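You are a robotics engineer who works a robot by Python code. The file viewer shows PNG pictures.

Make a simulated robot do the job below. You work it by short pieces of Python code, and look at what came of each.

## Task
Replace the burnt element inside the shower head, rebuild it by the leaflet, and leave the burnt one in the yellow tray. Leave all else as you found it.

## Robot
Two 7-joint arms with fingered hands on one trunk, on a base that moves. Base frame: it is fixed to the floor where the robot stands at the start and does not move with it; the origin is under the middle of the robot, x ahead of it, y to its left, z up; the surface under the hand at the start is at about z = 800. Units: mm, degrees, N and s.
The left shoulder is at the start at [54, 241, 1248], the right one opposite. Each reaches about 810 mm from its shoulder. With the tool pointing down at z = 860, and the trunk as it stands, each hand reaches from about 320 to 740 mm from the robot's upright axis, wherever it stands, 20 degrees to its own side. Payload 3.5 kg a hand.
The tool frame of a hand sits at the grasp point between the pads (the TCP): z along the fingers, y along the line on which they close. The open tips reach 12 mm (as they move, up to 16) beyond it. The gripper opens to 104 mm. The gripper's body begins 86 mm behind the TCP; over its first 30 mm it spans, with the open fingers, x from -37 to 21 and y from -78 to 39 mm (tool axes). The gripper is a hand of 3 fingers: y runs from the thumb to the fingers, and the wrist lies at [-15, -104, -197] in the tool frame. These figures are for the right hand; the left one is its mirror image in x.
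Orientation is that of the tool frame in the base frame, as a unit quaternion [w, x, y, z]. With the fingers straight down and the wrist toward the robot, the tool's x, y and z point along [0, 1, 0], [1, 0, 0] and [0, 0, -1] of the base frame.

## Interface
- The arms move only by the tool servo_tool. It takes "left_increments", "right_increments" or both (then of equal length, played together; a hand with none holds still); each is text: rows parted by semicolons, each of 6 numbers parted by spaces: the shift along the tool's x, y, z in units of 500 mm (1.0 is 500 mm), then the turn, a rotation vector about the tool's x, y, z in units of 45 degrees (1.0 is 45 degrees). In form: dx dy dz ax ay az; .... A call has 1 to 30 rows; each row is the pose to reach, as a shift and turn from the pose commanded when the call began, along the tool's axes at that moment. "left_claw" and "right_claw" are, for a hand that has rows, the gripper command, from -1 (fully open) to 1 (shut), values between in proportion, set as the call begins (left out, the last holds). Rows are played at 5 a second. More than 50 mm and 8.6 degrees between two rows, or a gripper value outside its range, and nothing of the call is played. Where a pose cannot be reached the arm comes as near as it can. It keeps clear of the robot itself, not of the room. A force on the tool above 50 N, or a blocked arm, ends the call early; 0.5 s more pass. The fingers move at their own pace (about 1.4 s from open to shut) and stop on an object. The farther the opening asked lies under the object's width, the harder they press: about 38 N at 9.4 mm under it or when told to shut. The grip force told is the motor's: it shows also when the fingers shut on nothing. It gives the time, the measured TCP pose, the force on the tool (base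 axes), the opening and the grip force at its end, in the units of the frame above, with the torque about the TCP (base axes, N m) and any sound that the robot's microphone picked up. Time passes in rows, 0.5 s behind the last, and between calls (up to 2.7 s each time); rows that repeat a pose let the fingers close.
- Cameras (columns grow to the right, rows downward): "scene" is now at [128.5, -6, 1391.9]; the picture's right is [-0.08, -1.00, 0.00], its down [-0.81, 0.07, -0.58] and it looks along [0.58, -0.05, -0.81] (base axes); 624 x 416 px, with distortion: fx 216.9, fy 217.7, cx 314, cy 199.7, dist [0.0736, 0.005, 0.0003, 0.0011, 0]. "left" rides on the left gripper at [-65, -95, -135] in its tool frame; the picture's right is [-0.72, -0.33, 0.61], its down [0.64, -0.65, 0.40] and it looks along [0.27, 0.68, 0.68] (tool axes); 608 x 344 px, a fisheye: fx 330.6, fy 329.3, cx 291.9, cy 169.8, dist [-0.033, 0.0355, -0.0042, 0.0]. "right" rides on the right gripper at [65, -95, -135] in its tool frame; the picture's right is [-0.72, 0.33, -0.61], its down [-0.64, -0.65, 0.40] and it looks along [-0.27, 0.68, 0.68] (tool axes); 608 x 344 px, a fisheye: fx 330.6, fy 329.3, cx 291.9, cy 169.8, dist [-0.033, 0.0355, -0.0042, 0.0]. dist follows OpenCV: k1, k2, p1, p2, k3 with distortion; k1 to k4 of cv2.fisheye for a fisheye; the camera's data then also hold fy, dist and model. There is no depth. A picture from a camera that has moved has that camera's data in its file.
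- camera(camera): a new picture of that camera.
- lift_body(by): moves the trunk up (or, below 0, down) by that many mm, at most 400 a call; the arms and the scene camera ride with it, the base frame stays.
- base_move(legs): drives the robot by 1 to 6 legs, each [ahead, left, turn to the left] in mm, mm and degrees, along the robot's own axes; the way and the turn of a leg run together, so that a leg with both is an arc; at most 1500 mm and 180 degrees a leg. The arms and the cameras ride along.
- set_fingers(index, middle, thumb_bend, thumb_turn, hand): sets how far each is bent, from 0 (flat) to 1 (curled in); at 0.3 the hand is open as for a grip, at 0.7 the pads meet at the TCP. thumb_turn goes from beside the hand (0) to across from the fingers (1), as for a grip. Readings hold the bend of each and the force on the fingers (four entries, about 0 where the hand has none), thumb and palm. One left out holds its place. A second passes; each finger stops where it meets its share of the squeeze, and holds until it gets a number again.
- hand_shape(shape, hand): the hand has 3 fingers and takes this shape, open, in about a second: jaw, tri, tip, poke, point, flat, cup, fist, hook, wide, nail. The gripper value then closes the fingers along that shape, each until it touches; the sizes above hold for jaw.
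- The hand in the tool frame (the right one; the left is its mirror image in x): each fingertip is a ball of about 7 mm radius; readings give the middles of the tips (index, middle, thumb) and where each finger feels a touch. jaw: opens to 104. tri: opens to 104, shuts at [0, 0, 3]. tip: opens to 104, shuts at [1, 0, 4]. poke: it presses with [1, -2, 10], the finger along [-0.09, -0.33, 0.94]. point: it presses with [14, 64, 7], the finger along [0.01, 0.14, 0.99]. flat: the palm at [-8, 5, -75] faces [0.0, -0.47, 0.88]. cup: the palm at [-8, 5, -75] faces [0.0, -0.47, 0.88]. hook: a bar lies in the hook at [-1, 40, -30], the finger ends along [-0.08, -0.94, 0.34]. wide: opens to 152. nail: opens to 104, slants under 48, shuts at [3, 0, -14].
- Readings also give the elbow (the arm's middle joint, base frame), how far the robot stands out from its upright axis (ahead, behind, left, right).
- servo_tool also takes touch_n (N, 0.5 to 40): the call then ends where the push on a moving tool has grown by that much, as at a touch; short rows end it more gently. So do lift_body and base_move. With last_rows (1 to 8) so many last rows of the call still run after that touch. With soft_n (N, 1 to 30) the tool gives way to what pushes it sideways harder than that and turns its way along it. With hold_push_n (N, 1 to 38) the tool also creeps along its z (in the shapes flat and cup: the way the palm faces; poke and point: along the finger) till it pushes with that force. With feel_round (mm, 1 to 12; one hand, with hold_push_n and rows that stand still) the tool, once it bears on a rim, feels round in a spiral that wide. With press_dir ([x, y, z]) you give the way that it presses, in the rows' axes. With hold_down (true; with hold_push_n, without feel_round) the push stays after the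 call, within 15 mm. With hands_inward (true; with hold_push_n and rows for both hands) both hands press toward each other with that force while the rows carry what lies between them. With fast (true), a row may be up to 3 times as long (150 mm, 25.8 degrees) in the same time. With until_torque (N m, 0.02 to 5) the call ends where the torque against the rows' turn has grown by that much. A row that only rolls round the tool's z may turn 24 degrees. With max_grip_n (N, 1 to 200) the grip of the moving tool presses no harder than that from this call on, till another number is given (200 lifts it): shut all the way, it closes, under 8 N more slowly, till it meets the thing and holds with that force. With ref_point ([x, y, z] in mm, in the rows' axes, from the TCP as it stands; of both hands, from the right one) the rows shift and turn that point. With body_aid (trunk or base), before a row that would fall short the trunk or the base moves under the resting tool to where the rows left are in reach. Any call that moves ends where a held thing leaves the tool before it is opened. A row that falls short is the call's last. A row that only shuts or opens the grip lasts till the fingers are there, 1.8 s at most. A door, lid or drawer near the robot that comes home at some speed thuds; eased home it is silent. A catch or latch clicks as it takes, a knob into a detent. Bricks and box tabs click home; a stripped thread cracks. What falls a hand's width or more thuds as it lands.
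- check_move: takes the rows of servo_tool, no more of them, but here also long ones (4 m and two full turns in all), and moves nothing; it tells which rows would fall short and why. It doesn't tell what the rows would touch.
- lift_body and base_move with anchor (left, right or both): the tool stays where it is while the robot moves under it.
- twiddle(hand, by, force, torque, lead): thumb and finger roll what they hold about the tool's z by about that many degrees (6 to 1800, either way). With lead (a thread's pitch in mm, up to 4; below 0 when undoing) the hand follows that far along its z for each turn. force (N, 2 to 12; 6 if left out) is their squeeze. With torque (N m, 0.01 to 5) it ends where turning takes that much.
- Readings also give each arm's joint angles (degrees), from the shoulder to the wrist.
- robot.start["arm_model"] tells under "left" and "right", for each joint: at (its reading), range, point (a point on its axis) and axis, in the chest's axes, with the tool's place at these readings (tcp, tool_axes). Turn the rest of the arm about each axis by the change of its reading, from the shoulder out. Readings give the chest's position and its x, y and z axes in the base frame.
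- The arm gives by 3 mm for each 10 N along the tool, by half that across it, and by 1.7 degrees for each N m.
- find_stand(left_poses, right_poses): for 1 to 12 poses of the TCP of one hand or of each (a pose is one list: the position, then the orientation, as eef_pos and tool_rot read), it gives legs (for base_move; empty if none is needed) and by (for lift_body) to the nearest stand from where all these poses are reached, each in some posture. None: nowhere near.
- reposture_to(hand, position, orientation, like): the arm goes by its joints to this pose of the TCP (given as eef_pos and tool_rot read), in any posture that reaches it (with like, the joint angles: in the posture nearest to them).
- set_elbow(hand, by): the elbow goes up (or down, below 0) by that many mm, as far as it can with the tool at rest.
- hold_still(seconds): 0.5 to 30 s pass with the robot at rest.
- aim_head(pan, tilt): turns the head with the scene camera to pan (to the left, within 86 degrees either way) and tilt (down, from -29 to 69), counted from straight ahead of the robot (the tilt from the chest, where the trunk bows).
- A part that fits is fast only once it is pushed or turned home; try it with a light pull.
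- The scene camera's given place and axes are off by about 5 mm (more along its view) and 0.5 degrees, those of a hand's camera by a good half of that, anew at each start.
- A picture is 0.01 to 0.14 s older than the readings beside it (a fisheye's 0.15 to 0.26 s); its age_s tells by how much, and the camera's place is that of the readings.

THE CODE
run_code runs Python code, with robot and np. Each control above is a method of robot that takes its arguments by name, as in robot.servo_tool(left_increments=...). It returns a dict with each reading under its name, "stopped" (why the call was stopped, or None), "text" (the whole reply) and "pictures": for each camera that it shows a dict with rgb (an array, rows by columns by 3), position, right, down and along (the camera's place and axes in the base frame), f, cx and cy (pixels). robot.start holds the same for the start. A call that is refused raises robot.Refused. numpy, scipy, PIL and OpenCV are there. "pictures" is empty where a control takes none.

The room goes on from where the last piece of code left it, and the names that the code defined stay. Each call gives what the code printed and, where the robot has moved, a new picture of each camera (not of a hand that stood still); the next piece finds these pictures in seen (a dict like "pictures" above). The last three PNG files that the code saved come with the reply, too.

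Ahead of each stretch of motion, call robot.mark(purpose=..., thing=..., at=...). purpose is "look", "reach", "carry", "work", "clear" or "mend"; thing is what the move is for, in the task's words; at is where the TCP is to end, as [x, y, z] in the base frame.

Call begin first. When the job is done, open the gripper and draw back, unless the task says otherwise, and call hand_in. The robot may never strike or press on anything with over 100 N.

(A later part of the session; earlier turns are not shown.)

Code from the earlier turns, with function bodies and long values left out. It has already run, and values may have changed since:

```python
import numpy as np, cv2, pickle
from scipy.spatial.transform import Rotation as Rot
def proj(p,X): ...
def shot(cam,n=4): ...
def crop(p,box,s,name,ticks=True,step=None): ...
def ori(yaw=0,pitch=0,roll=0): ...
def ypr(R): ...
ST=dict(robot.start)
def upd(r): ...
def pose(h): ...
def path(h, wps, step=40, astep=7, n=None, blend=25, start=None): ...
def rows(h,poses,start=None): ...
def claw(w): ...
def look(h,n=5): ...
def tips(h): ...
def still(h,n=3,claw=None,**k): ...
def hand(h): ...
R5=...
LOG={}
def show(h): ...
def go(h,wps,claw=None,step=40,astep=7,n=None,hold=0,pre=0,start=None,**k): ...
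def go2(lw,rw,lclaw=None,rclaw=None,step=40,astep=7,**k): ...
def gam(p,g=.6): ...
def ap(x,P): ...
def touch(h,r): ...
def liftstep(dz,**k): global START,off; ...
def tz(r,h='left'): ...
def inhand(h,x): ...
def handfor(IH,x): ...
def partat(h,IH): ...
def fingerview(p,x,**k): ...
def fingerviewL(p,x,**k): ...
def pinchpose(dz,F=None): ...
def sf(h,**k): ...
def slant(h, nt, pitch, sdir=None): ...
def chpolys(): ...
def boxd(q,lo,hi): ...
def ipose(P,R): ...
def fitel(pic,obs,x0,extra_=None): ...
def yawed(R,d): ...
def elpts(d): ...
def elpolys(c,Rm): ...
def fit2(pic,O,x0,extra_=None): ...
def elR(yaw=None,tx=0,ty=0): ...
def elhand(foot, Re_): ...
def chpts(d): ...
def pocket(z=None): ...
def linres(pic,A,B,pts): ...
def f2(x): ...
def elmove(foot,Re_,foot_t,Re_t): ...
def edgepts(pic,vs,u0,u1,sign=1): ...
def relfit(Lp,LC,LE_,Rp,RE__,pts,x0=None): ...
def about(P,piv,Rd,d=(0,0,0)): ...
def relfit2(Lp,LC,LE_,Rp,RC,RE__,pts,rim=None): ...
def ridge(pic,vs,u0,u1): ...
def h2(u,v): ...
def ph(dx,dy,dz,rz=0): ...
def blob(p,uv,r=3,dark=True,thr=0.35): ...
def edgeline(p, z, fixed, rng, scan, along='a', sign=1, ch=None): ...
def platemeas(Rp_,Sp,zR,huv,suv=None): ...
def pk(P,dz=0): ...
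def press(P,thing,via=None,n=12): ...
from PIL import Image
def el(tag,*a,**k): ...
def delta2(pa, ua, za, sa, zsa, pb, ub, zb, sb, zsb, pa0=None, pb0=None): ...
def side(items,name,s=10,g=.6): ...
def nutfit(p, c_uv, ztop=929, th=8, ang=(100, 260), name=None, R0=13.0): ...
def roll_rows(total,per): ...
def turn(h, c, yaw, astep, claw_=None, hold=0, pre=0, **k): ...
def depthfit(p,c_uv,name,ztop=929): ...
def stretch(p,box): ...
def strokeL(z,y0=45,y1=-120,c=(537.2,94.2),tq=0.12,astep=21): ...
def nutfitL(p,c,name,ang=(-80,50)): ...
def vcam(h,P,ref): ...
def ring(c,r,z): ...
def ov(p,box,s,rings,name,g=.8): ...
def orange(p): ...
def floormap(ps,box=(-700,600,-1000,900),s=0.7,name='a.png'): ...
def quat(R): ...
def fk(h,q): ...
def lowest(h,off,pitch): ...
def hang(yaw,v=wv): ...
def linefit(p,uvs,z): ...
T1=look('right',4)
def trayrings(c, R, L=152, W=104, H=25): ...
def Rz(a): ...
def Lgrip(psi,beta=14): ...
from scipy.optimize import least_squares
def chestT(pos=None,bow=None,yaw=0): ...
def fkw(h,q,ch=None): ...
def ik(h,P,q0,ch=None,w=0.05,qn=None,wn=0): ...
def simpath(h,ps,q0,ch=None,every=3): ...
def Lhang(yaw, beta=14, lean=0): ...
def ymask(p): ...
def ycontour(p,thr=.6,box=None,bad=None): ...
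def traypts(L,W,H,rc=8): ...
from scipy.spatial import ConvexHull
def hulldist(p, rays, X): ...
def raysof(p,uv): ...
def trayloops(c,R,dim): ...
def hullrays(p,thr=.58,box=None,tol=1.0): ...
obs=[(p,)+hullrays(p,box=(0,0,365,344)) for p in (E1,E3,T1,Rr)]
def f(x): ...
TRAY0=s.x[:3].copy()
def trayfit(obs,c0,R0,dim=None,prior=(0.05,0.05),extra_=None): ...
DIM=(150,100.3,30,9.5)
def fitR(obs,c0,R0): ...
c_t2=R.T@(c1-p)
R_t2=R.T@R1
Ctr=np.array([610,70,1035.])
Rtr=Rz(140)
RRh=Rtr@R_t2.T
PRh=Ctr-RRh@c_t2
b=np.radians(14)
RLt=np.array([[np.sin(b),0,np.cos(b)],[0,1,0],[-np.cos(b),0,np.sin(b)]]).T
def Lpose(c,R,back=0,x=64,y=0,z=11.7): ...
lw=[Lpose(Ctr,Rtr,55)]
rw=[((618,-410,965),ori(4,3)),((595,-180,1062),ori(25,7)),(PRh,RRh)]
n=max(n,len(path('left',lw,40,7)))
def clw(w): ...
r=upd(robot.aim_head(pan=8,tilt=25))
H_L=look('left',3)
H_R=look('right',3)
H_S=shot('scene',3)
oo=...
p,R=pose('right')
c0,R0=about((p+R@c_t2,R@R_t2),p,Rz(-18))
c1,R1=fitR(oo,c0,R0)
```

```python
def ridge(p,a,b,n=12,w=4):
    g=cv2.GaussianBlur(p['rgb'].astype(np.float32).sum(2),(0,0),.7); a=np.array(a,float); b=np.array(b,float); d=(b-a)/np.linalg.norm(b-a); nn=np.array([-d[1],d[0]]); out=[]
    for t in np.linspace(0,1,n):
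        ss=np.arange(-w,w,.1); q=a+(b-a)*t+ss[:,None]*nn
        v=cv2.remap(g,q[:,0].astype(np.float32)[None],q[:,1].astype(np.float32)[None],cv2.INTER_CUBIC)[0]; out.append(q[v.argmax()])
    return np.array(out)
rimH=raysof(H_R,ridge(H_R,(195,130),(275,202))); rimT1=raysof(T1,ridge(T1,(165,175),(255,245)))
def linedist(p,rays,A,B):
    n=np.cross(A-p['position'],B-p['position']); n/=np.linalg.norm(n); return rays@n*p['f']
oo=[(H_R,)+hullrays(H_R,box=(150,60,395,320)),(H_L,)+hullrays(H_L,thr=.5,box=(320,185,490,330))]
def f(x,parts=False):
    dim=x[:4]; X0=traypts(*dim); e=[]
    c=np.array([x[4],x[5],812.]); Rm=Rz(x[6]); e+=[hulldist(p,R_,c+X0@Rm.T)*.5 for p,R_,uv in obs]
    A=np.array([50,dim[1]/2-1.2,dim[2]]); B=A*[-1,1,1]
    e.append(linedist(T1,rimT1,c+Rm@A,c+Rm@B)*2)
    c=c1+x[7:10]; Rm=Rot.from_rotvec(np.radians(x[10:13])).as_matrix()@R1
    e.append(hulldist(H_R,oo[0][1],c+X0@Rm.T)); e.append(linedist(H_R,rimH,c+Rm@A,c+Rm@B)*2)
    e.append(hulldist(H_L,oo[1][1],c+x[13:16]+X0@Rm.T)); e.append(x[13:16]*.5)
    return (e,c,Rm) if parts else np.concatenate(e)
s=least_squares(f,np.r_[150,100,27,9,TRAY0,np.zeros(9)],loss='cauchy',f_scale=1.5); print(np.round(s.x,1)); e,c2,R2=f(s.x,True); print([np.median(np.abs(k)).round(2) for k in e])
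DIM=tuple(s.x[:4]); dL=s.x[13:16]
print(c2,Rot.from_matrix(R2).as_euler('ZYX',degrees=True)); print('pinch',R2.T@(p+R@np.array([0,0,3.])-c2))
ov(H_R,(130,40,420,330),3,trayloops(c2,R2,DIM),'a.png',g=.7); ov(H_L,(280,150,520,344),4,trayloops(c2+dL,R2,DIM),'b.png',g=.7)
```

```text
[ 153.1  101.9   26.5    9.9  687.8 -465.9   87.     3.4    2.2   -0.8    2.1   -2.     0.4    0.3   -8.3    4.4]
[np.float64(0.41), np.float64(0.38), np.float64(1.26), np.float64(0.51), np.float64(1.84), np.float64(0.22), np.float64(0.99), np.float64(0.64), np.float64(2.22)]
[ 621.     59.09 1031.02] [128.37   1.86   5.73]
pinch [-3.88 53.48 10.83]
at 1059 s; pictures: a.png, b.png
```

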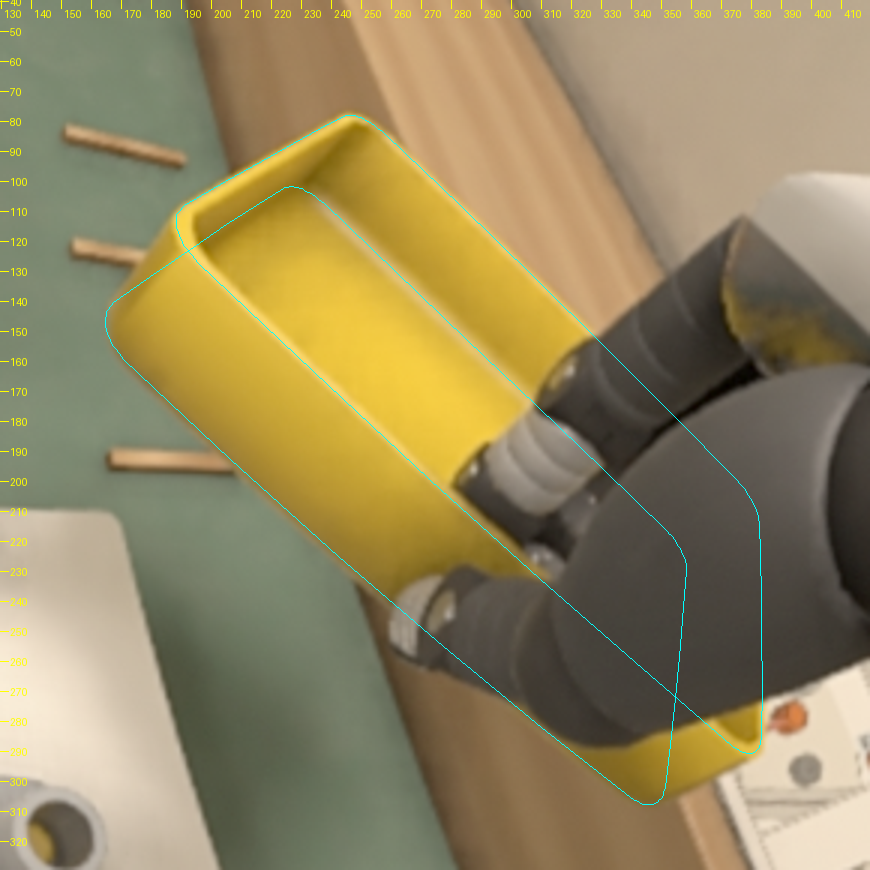

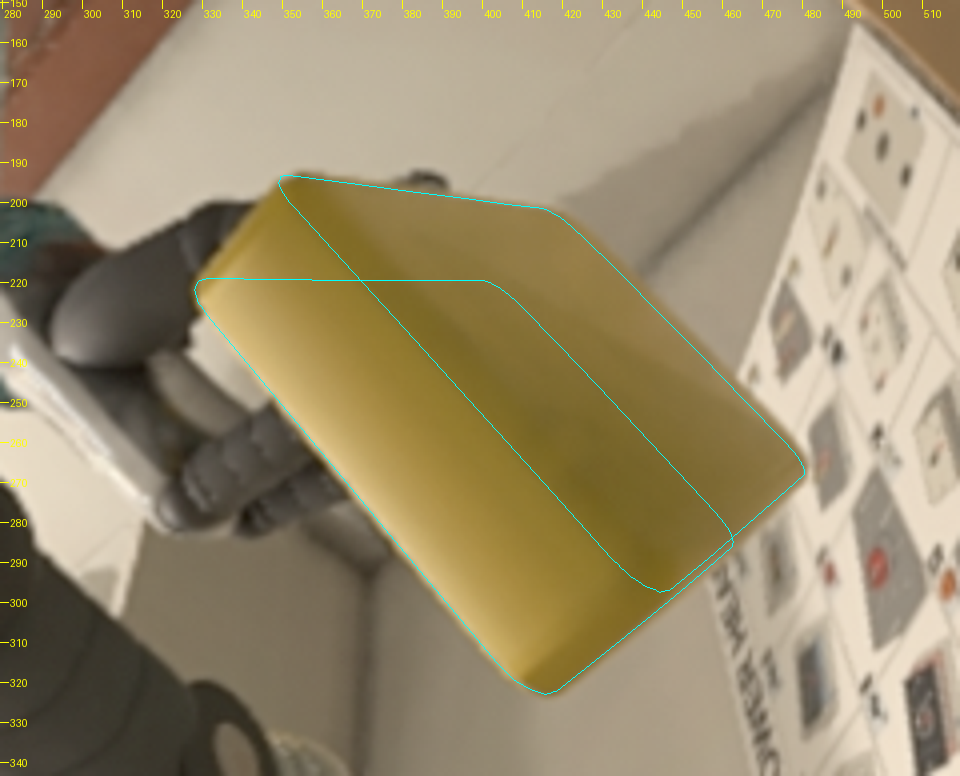

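```python
cm=c2+dL*.5
tg=Lpose(cm,R2,0,x=63,z=10); print(tg[0],ypr(tg[1]))
robot.mark(purpose='mend',thing='yellow tray (taken by its end, as a scoop)',at=list(np.round(tg[0],1)))
r=go('left',[Lpose(cm,R2,35,x=63,z=10),tg],step=14,astep=4,hold=3); hand('left'); hand('right')
H_L=look('left',3); H_R=look('right',3)
def sph(p,X,rr=7):
    d=X-p['position']; d/=np.linalg.norm(d); a=np.cross(d,[0,0,1]); a/=np.linalg.norm(a); b=np.cross(d,a); t=np.linspace(0,2*np.pi,30)[:,None]; return X+rr*(a*np.cos(t)+b*np.sin(t))
ov(H_R,(110,30,330,230),4.5,trayloops(c2,R2,DIM)+[sph(H_R,X) for X in tips('left')],'a.png',g=.7); ov(H_L,(240,110,500,344),4,trayloops(c2+dL,R2,DIM)+[sph(H_L,X) for X in tips('left')],'b.png',g=.7)
```

```text
[ 582.67  105.16 1041.13] [-141.82    5.73  105.87]
left p [ 580.6  103.9 1042.1] ypr [-142.08    6.15  105.84] F [-1.4, -1.1, 0.2] T [0.01, -0.02, -0.05] w 123.9 g 0.1 | t 1061.4
   tips [[-7.0, 68.1, -3.4], [11.1, 68.2, -0.7], [-0.1, -67.3, -4.6]] ff [1.0, 0.1, 0.0, 0.1, 0.1, 0.1]
   tips [[6.4, 6.0, 2.5], [-10.8, 5.7, 3.7], [0.1, -5.6, 1.3]] ff [15.0, 6.5, 0.1, 0.0, 20.8, 0.0]
at 1061 s; pictures: scene, left, a.png, b.png
```

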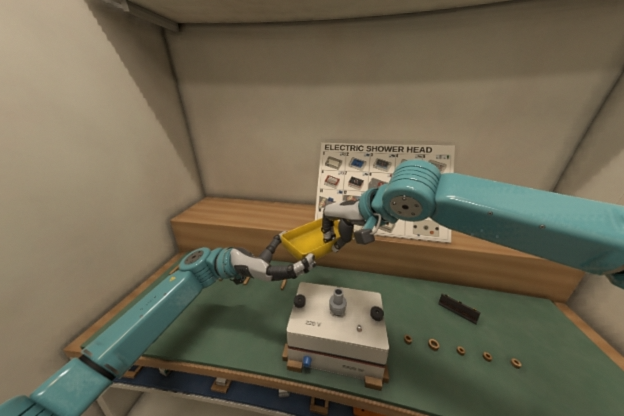

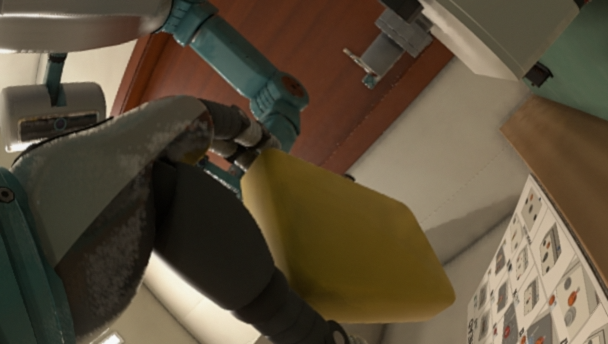

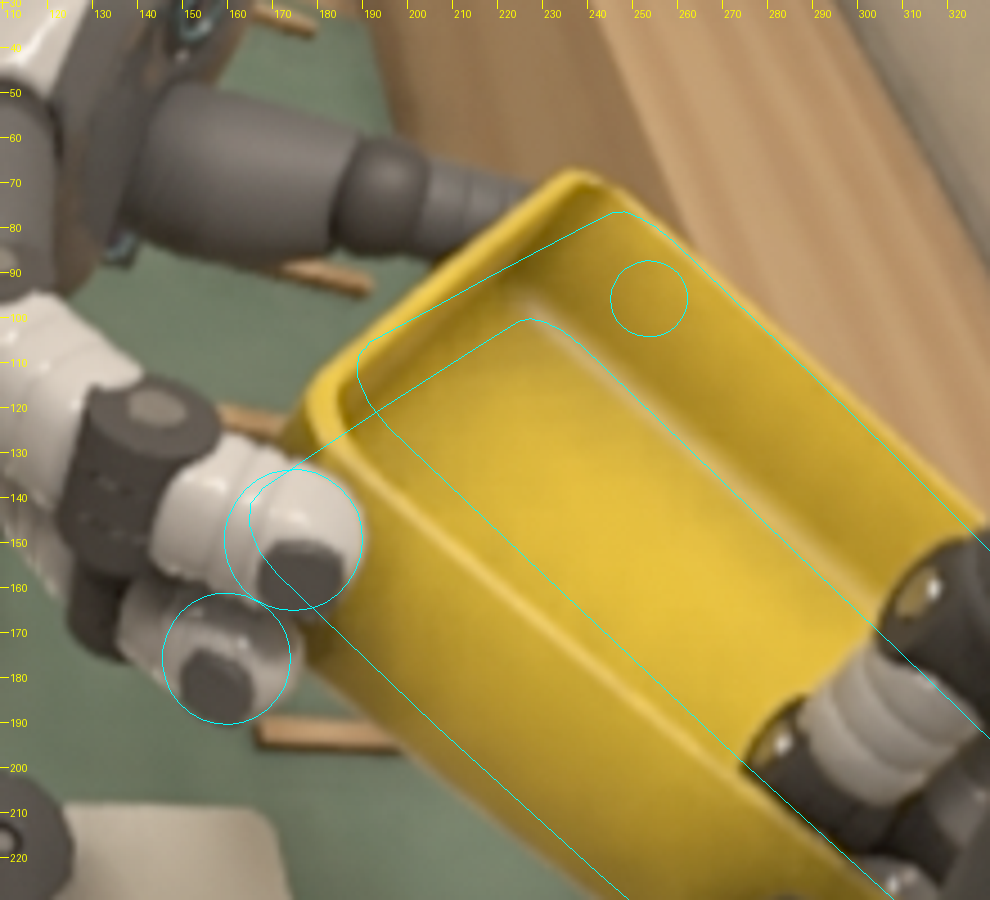

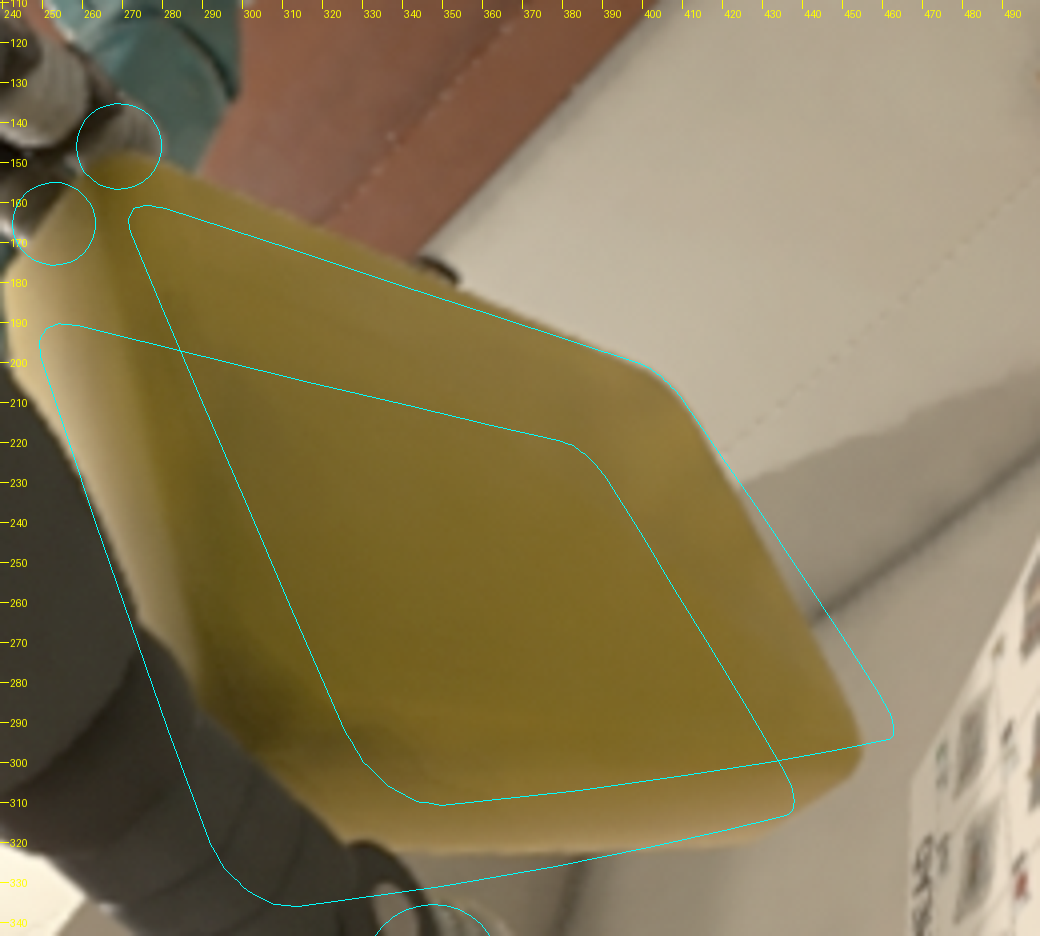

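```python
rimH=raysof(H_R,ridge(H_R,(195,138),(265,196)))
oo=[(H_R,)+hullrays(H_R,box=(150,60,395,320)),(H_L,)+hullrays(H_L,thr=.5,box=(255,140,470,330))]
c0,R0=about((c2,R2),pose('right')[0],Rz(8))
def f(x,parts=False):
    dim=np.array(DIM)*x[6]; X0=traypts(*dim); e=[]
    A=np.array([50,dim[1]/2-1.2,dim[2]]); B=A*[-1,1,1]
    c=c0+x[:3]; Rm=Rot.from_rotvec(np.radians(x[3:6])).as_matrix()@R0
    e.append(hulldist(H_R,oo[0][1],c+X0@Rm.T)); e.append(linedist(H_R,rimH,c+Rm@A,c+Rm@B)*2)
    e.append(hulldist(H_L,oo[1][1],c+X0@Rm.T))
    return (e,c,Rm) if parts else np.concatenate(e)
s=least_squares(f,np.r_[np.zeros(6),1],loss='cauchy',f_scale=4); s=least_squares(f,s.x,loss='cauchy',f_scale=1); print(np.round(s.x,3)); e,c3,R3=f(s.x,True); print([np.median(np.abs(k)).round(2) for k in e])
D3=tuple(np.array(DIM)*s.x[6]); print(D3)
print(c3,Rot.from_matrix(R3).as_euler('ZYX',degrees=True)); print('right tips',np.round((tips('right')-c3)@R3,1)); print('left tips',np.round((tips('left')-c3)@R3,1))
ov(H_R,(130,40,420,330),3,trayloops(c3,R3,D3),'a.png',g=.7); ov(H_L,(220,110,480,344),4,trayloops(c3,R3,D3),'b.png',g=.7)
```

```text
[-4.39 -4.08  4.65  3.25 -0.18 -1.77  0.96]
[np.float64(1.14), np.float64(0.71), np.float64(2.02)]
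(np.float64(147.514288583887), np.float64(98.22865811214184), np.float64(25.51552885885101), np.float64(9.539300350434498))
[ 611.38   60.16 1035.67] [134.56  -0.29   3.29]
right tips [[  1.9  40.8  10.8]
 [-15.3  40.7   9.6]
 [ -4.4  52.3   9.1]]
left tips [[ 62.1  59.4   2.4]
 [ 64.3  58.3  20.5]
 [ 49.4 -75.6   2. ]]
at 1061 s; pictures: a.png, b.png
```

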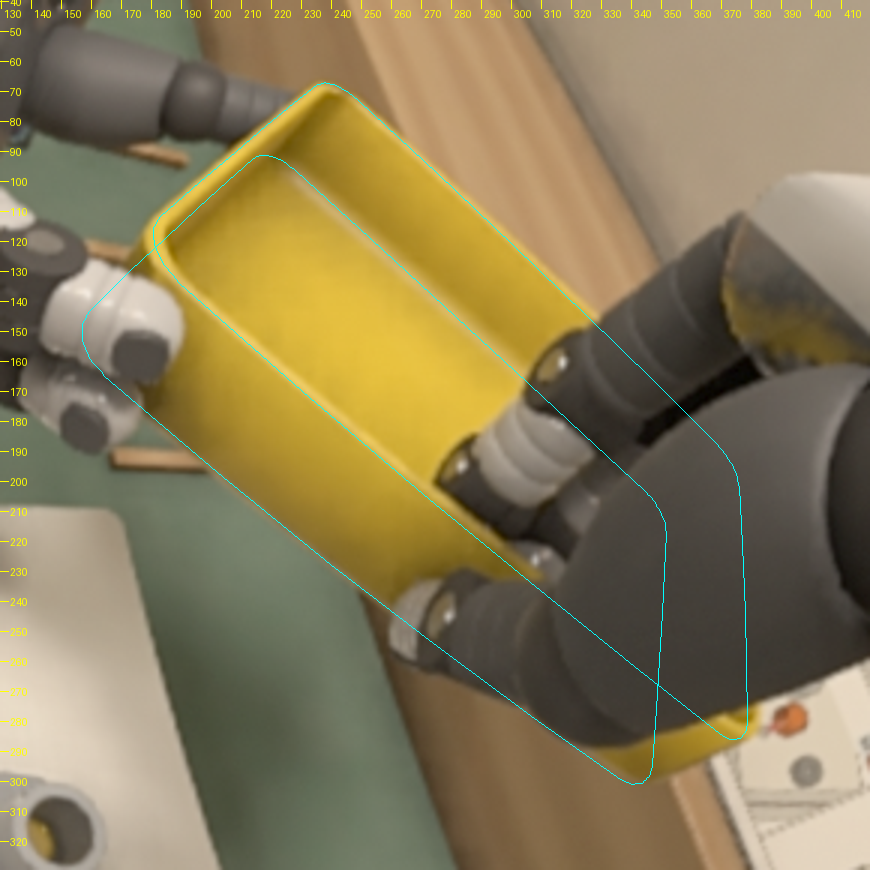

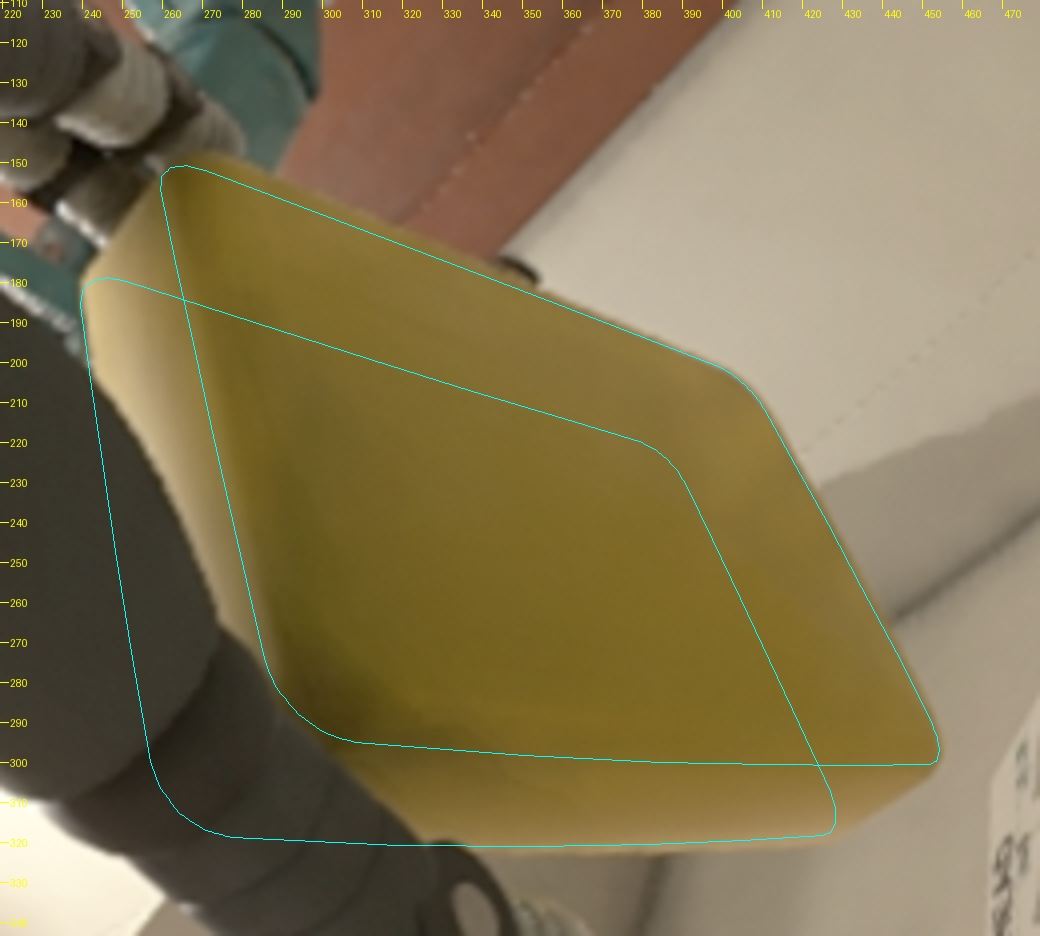

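```python
tg=Lpose(c3,R3,0,x=62,z=9.8); print(tg[0],ypr(tg[1]))
r=go('left',[tg],claw=clw(112),step=5,astep=3,hold=3); hand('left'); hand('right')
H_L=look('left',2); H_R=look('right',2)
def fit2(c0,R0,dim,useL=True,rim=((195,138),(265,196))):
    rimH=raysof(H_R,ridge(H_R,*rim,w=6))
    oo=[(H_R,)+hullrays(H_R,box=(150,50,395,320)),(H_L,)+hullrays(H_L,thr=.5,box=(265,140,480,335))]; X0=traypts(*dim)
    def f(x,parts=False):
        A=np.array([50,dim[1]/2-1.2,dim[2]]); B=A*[-1,1,1]
        c=c0+x[:3]; Rm=Rot.from_rotvec(np.radians(x[3:6])).as_matrix()@R0
        e=[hulldist(H_R,oo[0][1],c+X0@Rm.T)*useL[0],linedist(H_R,rimH,c+Rm@A,c+Rm@B)*2*useL[0],hulldist(H_L,oo[1][1],c+X0@Rm.T)*useL[1],x*.05]
        return (e,c,Rm) if parts else np.concatenate(e)
    s=least_squares(f,np.zeros(6),loss='cauchy',f_scale=4); s=least_squares(f,s.x,loss='cauchy',f_scale=1); e,c,R=f(s.x,True); print([np.median(np.abs(k)).round(2) for k in e])
    print(c,Rot.from_matrix(R).as_euler('ZYX',degrees=True)); print(' right tips',np.round((tips('right')-c)@R,1).tolist()); print(' left tips',np.round((tips('left')-c)@R,1).tolist()); return c,R
D4=(150,100,26,9.5)
cR,RR=fit2(c3,R3,D4,(1,0)); cL,RL_=fit2(c3,R3,D4,(0,1)); c4,R4=fit2(c3,R3,D4,(1,1))
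ov(H_R,(130,40,420,330),3,trayloops(cR,RR,D4),'a.png',g=.7); ov(H_L,(220,110,480,344),4,trayloops(cL,RL_,D4),'b.png',g=.7)
```

```text
[ 568.31  104.7  1045.76] [-135.42    3.29  103.71]
left p [ 568.7  104.9 1044.4] ypr [-135.43    3.15  103.55] F [0.2, 0.1, 0.3] T [0.0, 0.03, -0.02] w 110.7 g 0.2 | t 1063.2
   tips [[-6.4, 62.7, 0.6], [10.8, 63.3, 2.4], [-0.5, -63.5, -0.2]] ff [0.4, 0.0, 0.0, 0.0, 0.1, 0.1]
   tips [[6.5, 4.7, 3.2], [-10.8, 6.0, 3.8], [0.1, -5.6, 1.3]] ff [13.6, 7.1, 0.0, 0.1, 20.1, 0.0]
[np.float64(0.35), np.float64(0.63), np.float64(0.0), np.float64(0.06)]
[ 614.31   63.48 1035.21] [136.18   0.51   3.34]
 right tips [[2.0, 47.7, 10.3], [-15.3, 46.7, 9.8], [-4.2, 58.3, 9.5]]
 left tips [[61.2, 65.0, 3.3], [63.3, 65.6, 20.5], [59.8, -61.2, 9.3]]
[np.float64(0.0), np.float64(0.0), np.float64(0.74), np.float64(0.15)]
[ 621.03   48.55 1037.54] [132.43   3.38   4.84]
 right tips [[13.9, 42.8, 8.0], [-3.2, 40.6, 6.8], [7.1, 52.9, 6.6]]
 left tips [[72.1, 63.9, 3.1], [73.4, 65.1, 20.3], [79.0, -61.9, 12.8]]
[np.float64(0.42), np.float64(0.44), np.float64(0.8), np.float64(0.06)]
[ 614.12   63.22 1035.41] [136.08   0.74   3.32]
 right tips [[1.9, 47.4, 10.2], [-15.4, 46.3, 9.6], [-4.3, 58.0, 9.3]]
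 left tips [[61.1, 64.8, 3.4], [63.2, 65.4, 20.6], [60.0, -61.4, 9.3]]
at 1063 s; pictures: scene, left, a.png, b.png
```

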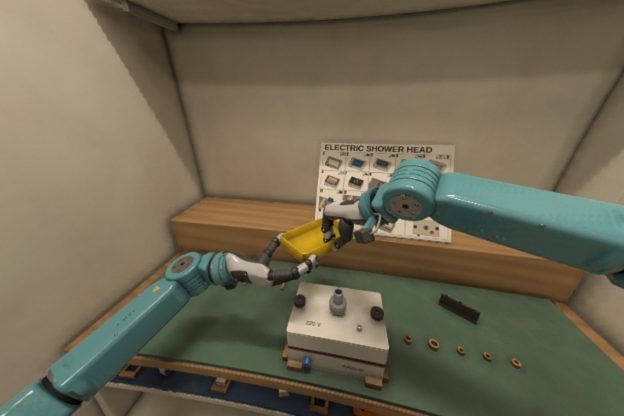

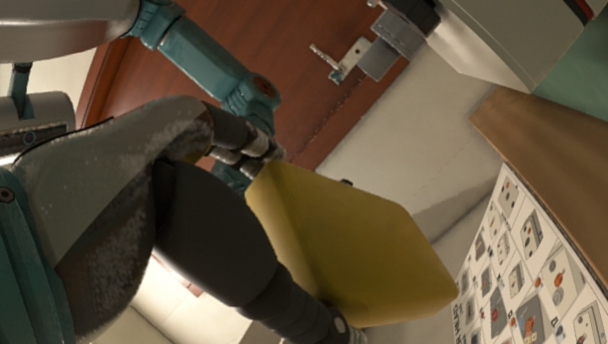

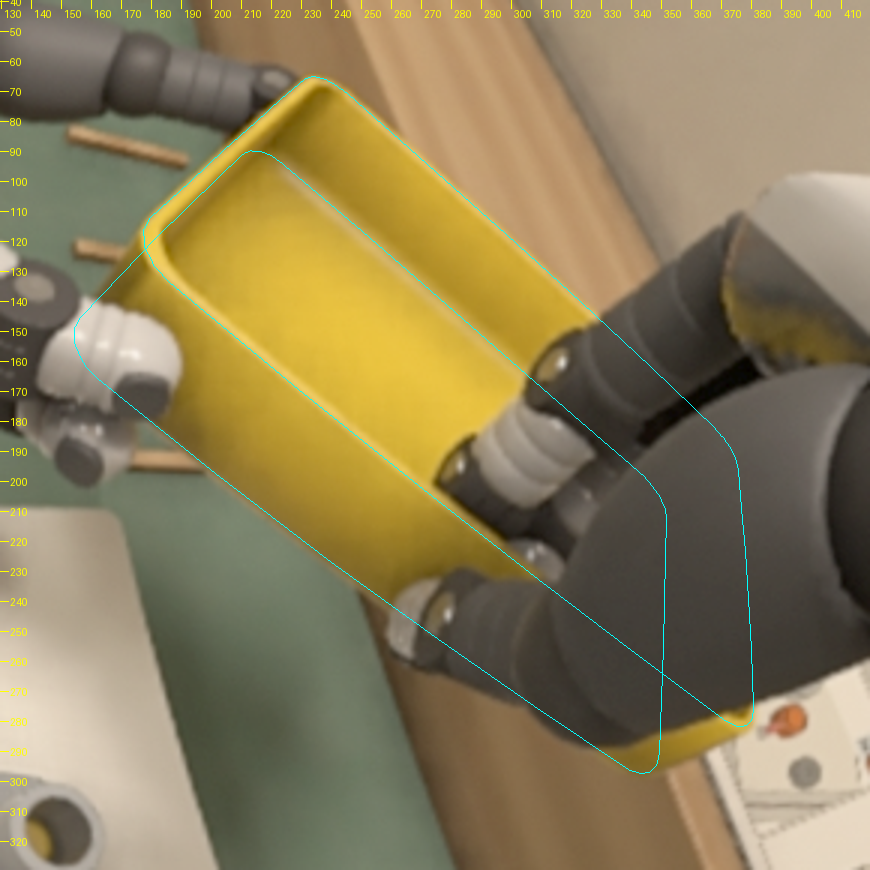

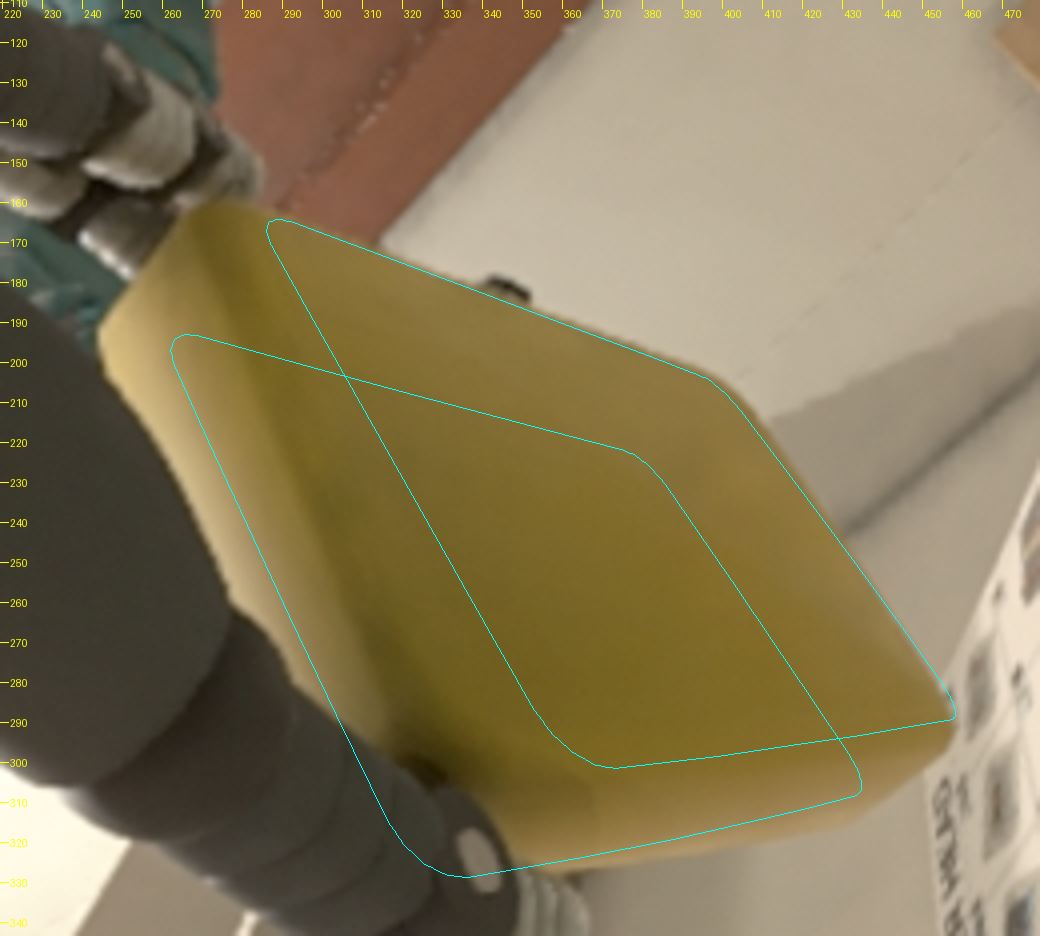

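```python
p,R=pose('left')
r=go('left',[(p+R4@np.array([0.8,-1,1.3]),R)],step=5,hold=6,claw=clw(80),max_grip_n=22); hand('left'); touch('left',r); hand('right'); show('right')
H_L=look('left',2); H_R=look('right',2)
crop(gam(H_R,.7),(110,30,400,320),3,'a.png')
```

```text
left p [ 569.  107. 1045.] ypr [-135.35    3.14  103.37] F [-0.4, 1.6, -0.1] T [0.08, 0.02, 0.05] w 100.1 g 21.9 | t 1064.7
   tips [[-5.7, 57.5, 1.9], [11.3, 55.5, 4.1], [0.8, -56.0, 3.8]] ff [13.3, 7.9, 0.0, 0.1, 23.0, 0.1]
    ['left_touch: [[-7.4, 51.9, -13.3], [11.3, 52.2, 4.0], [-1.6, -47.2, -12.4]]']
   tips [[6.7, 5.2, 2.7], [-10.8, 6.0, 3.8], [0.1, -5.6, 1.3]] ff [13.0, 6.6, 0.1, 0.0, 21.0, 0.0]
right p [ 581.1   22.4 1050.5] ypr [44.85 10.91  0.06] F [-0.2, -3.2, 0.2] T [-0.04, 0.04, -0.07] w 0.0 g 21.5 | t 1064.7
at 1065 s; pictures: scene, left, a.png
```

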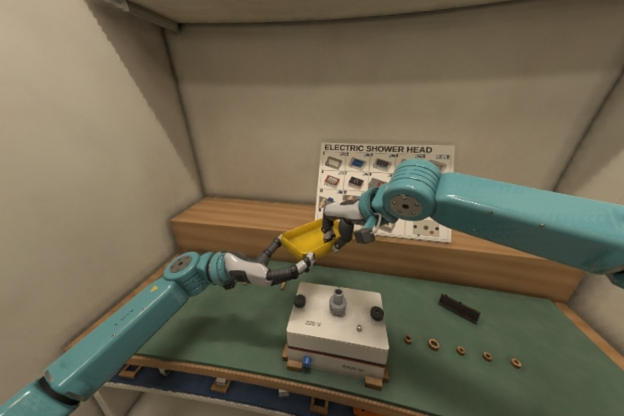

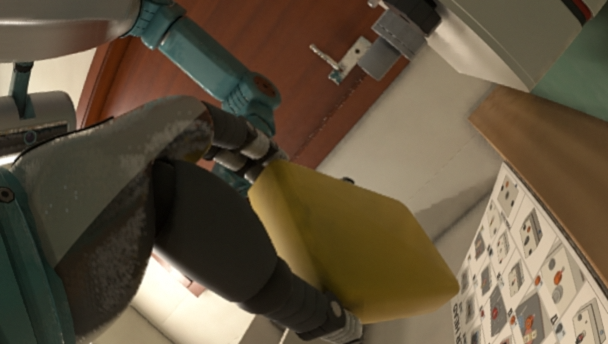

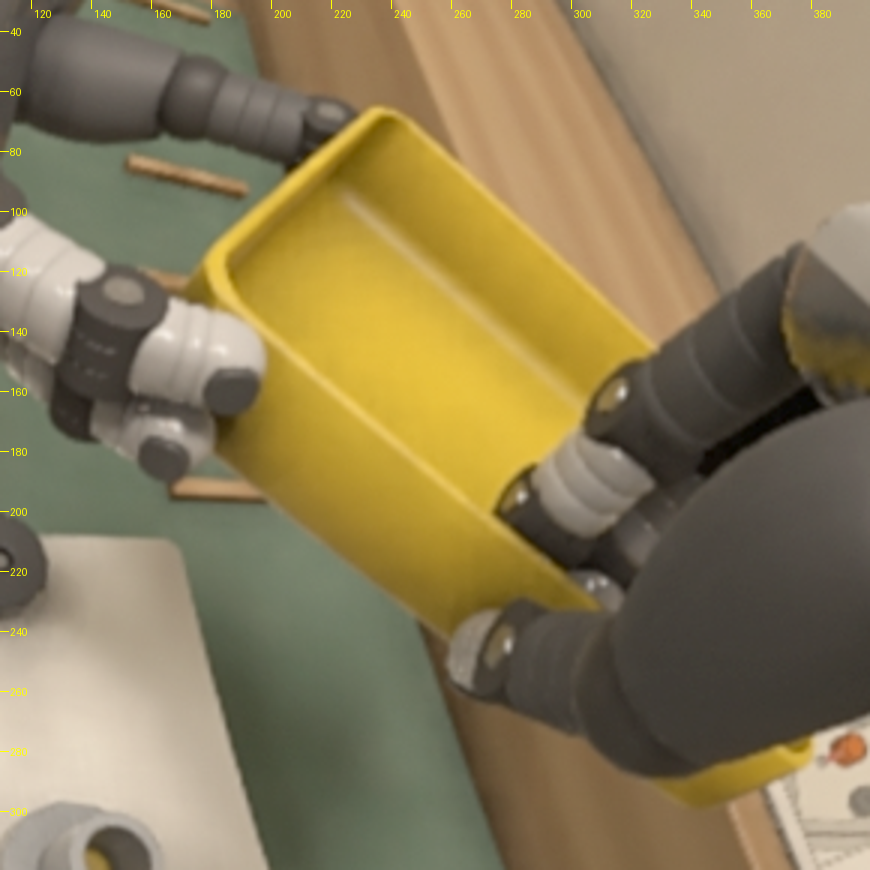

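```python
LOG['hand_over']=dict(L=pose('left'),R=pose('right'))
r=still('right',4,claw=claw(26)); hand('left'); touch('left',r); show('left')
H_L2=look('left',2); H_R2=look('right',2)
Image.blend(Image.fromarray(gam(H_R,.7)['rgb']),Image.fromarray(gam(H_R2,.7)['rgb']),.5).crop((110,30,420,330)).resize((930,900),Image.BICUBIC).save('a.png')
```

```text
right p [ 580.9   23.  1050.5] ypr [45.02 10.85 -0.1 ] F [0.6, 0.0, 0.2] T [-0.02, 0.01, 0.0] w 24.5 g 0.0 | t 1066.7
   tips [[-4.8, 57.9, 2.3], [11.3, 55.5, 4.1], [0.8, -56.0, 3.8]] ff [13.7, 8.1, 0.0, 0.0, 22.1, 0.0]
    ['left_touch: [[-7.6, 51.6, -13.8], [10.8, 52.7, 4.2], [-0.6, -48.5, -13.3]]']
left p [ 569.2  105.9 1045.5] ypr [-135.43    3.21  103.4 ] F [-0.3, -0.6, 0.1] T [0.01, 0.02, 0.0] w 100.4 g 21.8 | t 1066.7
at 1067 s; pictures: scene, right, a.png
```

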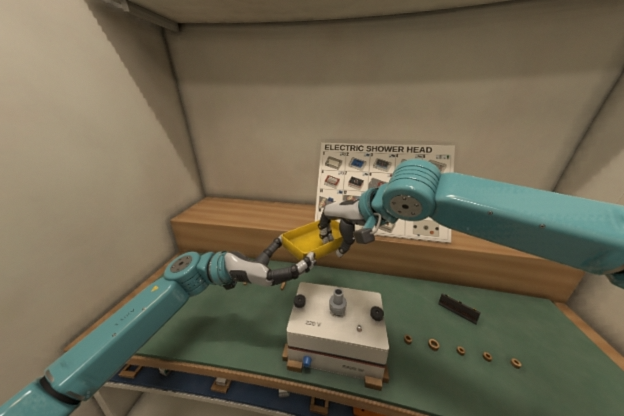

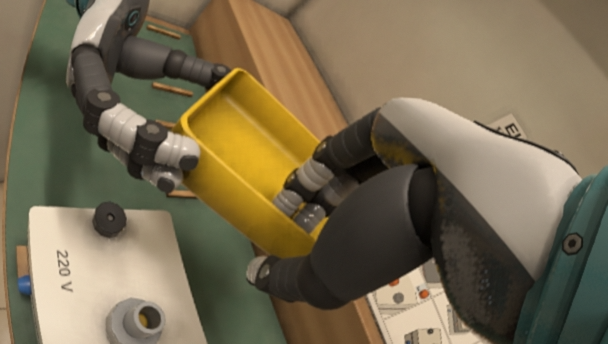

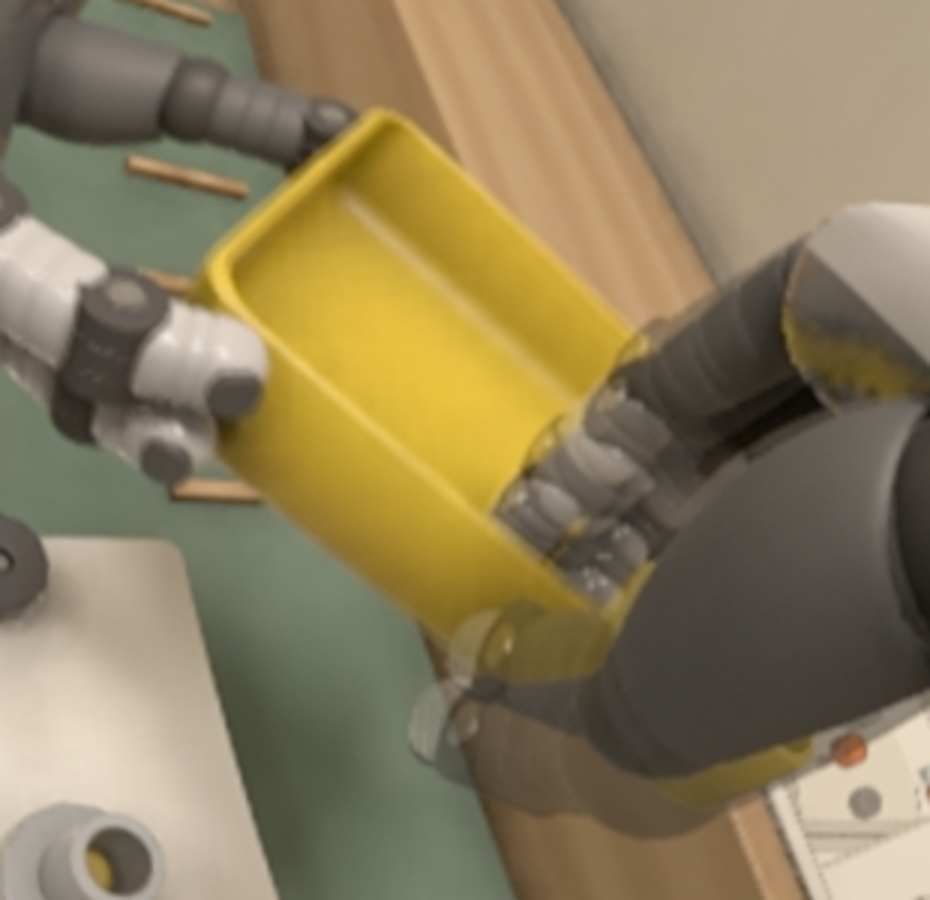

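```python
p,R=pose('right')
robot.mark(purpose='mend',thing='yellow tray (right hand draws back)',at=[510,-70,1075])
r=go('right',[(p+R4@np.array([0,0,35]),R),(p+[-25,-30,45],ori(50,10)),((520,-60,1085),ori(52,12))],step=25,hold=3)
H_L=look('left',4); H_R=look('right',4); hand('left')
crop(gam(H_R,.7),(100,0,420,260),3,'a.png'); crop(gam(H_L,.7),(220,110,480,344),4,'b.png')
```

```text
right p [ 520.   -60.2 1084.3] ypr [51.96 12.02  0.01] F [0.4, 0.0, 0.3] T [0.01, -0.03, 0.0] w 24.5 g 0.0 | t 1068.8
   tips [[-5.8, 59.0, 2.5], [11.5, 56.9, 4.2], [-0.2, -54.9, 3.1]] ff [13.8, 8.9, 0.0, 0.0, 23.3, 0.0]
at 1069 s; pictures: scene, right, a.png, b.png
```

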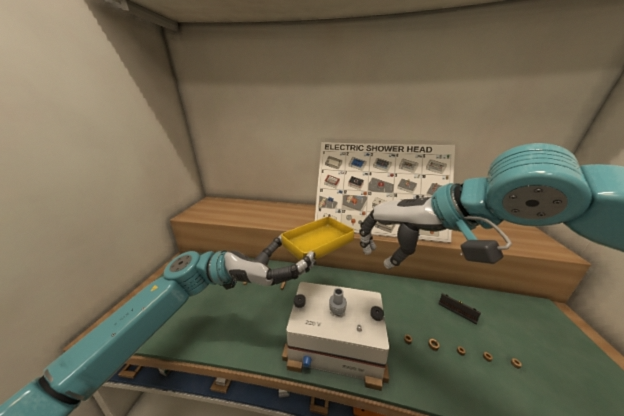

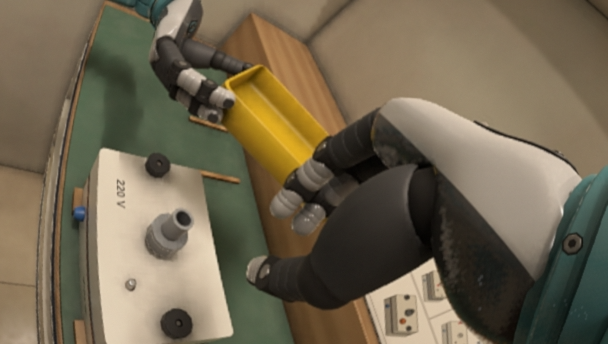

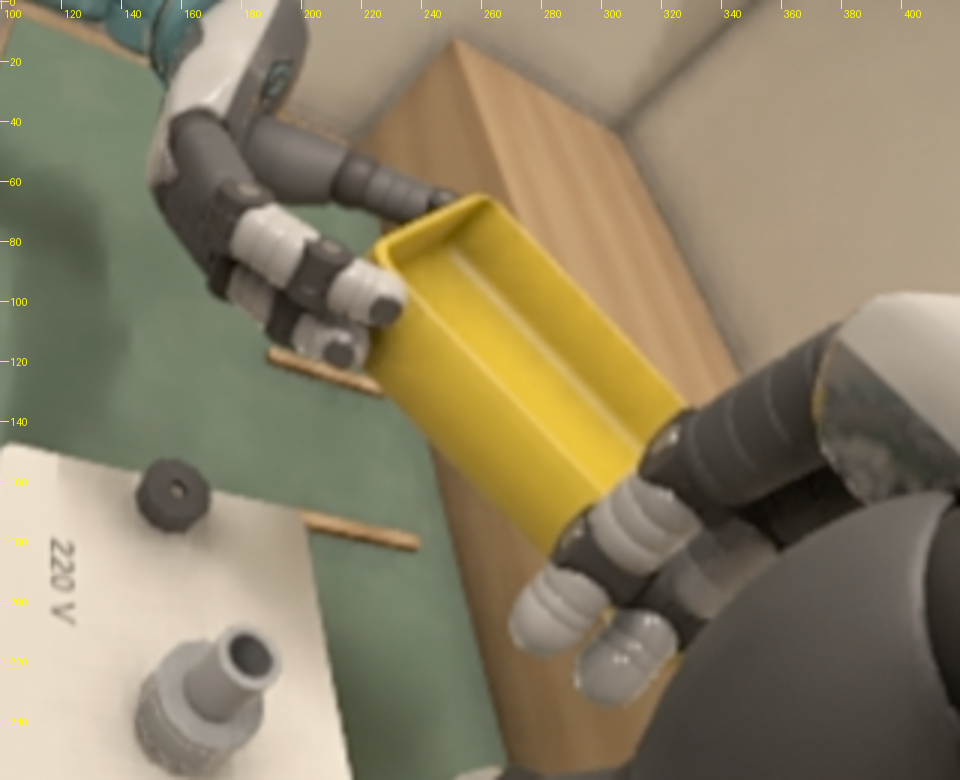

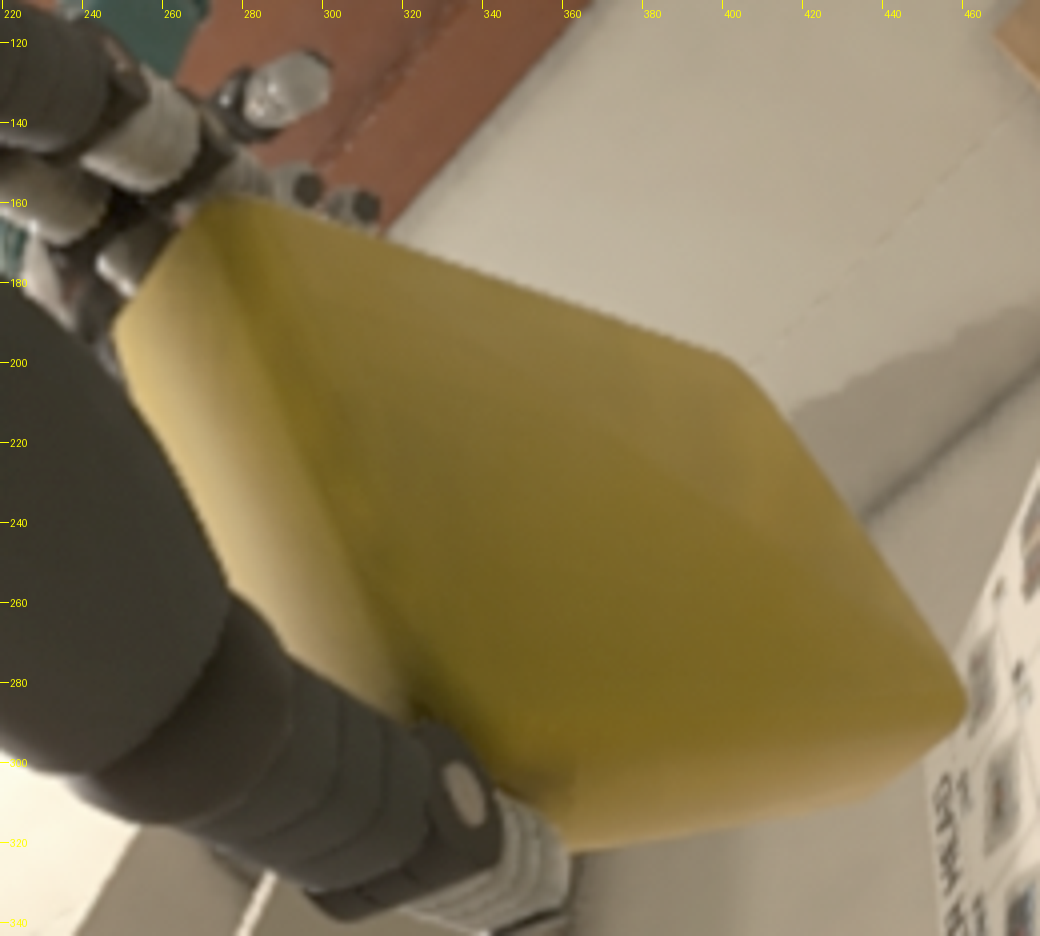

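```python
def sil(p,X,n=3):
    D=X-p['position']; D/=np.linalg.norm(D,axis=1)[:,None]; m=D.mean(0); m/=np.linalg.norm(m)
    e1=np.cross(m,[.3,.5,.8]); e1/=np.linalg.norm(e1); e2=np.cross(m,e1)
    v=ConvexHull(np.c_[D@e1,D@e2]/(D@m)[:,None]).vertices; out=[]
    for a,b in zip(v,np.roll(v,-1)):
        L=np.linalg.norm(proj(p,X[a])-proj(p,X[b])); k=max(1,int(L/n)); out+=[X[a]+(X[b]-X[a])*t for t in np.arange(k)/k]
    return proj(p,np.array(out))
def edgerays(p,X,w=5,bad=None,gmin=.04):
    s,a=ymask(p); uv=sil(p,X); T=np.roll(uv,-1,0)-np.roll(uv,1,0); N=np.c_[T[:,1],-T[:,0]]; N/=np.linalg.norm(N,axis=1)[:,None]+1e-9
    if np.mean(np.sum(N*(uv-uv.mean(0)),1))<0: N=-N
    ss=np.arange(-w-1.5,w+1.51,.25); Q=uv[:,None]+ss[None,:,None]*N[:,None]
    V=cv2.remap(s,Q[...,0].astype(np.float32),Q[...,1].astype(np.float32),cv2.INTER_LINEAR)
    G=V[:,:-12]-V[:,12:]; k=G.argmax(1); i=np.arange(len(uv)); ok=(G[i,k]>gmin*3)&(k>0)&(k<G.shape[1]-1)&(V[i,k]>.42)
    E=uv+ss[k+6][:,None]*N; ok&=(E[:,0]>3)&(E[:,0]<s.shape[1]-4)&(E[:,1]>3)&(E[:,1]<s.shape[0]-4)
    if bad is not None: ok&=~bad(E)
    return raysof(p,E[ok]),E[ok]
from matplotlib.path import Path as MPath
BADL=MPath([(0,100),(262,140),(300,160),(262,168),(250,190),(300,262),(345,290),(366,312),(366,344),(0,344)]).contains_points
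def efit(pics,c0,R0,dim,ws=(8,4,2.5),bads=None,prior=(.03,.03),extra_=None,free=False):
    c,R=c0,R0; dim=np.array(dim,float)
    for w in ws:
        ob=[(p,)+edgerays(p,c+traypts(*dim)@R.T,w,b) for p,b in zip(pics,bads or [None]*len(pics))]
        def un(x): return c0+x[:3],Rot.from_rotvec(np.radians(x[3:6])).as_matrix()@R0,dim+(np.r_[x[6:9],0] if free else 0)
        def f(x):
            c_,R_,d_=un(x); X=c_+traypts(*d_)@R_.T
            return np.concatenate([hulldist(p,r_,X) for p,r_,_ in ob]+[prior[0]*x[:3],prior[1]*x[3:6],x[6:]*.2]+([extra_(c_,R_)] if extra_ else []))
        s=least_squares(f,np.r_[c-c0,np.degrees(Rot.from_matrix(R@R0.T).as_rotvec()),np.zeros(3)],loss='cauchy',f_scale=w/4); c,R,d_=un(s.x)
    print(' efit',np.round(s.x,1),'med',np.median(np.abs(s.fun)).round(2),[len(o[1]) for o in ob]); return c,R,d_,ob
c5,R5,d5,ob=efit([H_L,H_R,H_R2],c4,R4,(151,101,26,9.5),bads=[BADL,lambda E:(E[:,1]>135)&(E[:,0]>300)|(E[:,1]>180)|((E[:,0]<236)&(E[:,1]>85)&(E[:,1]<125)),lambda E:(E[:,0]>320)|(E[:,0]<200)&(E[:,1]>125)&(E[:,1]<195)],free=True)
p,R=pose('left'); print(d5,'in hand',R.T@(c5-p),Rot.from_matrix(R5.T@R@RLt.T).as_rotvec(degrees=True)); print('tips',np.round((tips('left')-c5)@R5,1).tolist())
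ov(H_R,(180,40,380,220),5,trayloops(c5,R5,d5),'a.png',g=.7); ov(H_L,(220,110,480,344),4,trayloops(c5,R5,d5),'b.png',g=.7)
```

```text
Traceback (most recent call last):
  File "code278", line 17, in <module>
    from matplotlib.path import Path as MPath
ModuleNotFoundError: No module named 'matplotlib'
at 1069 s; pictures: none, as the robot has not moved
```

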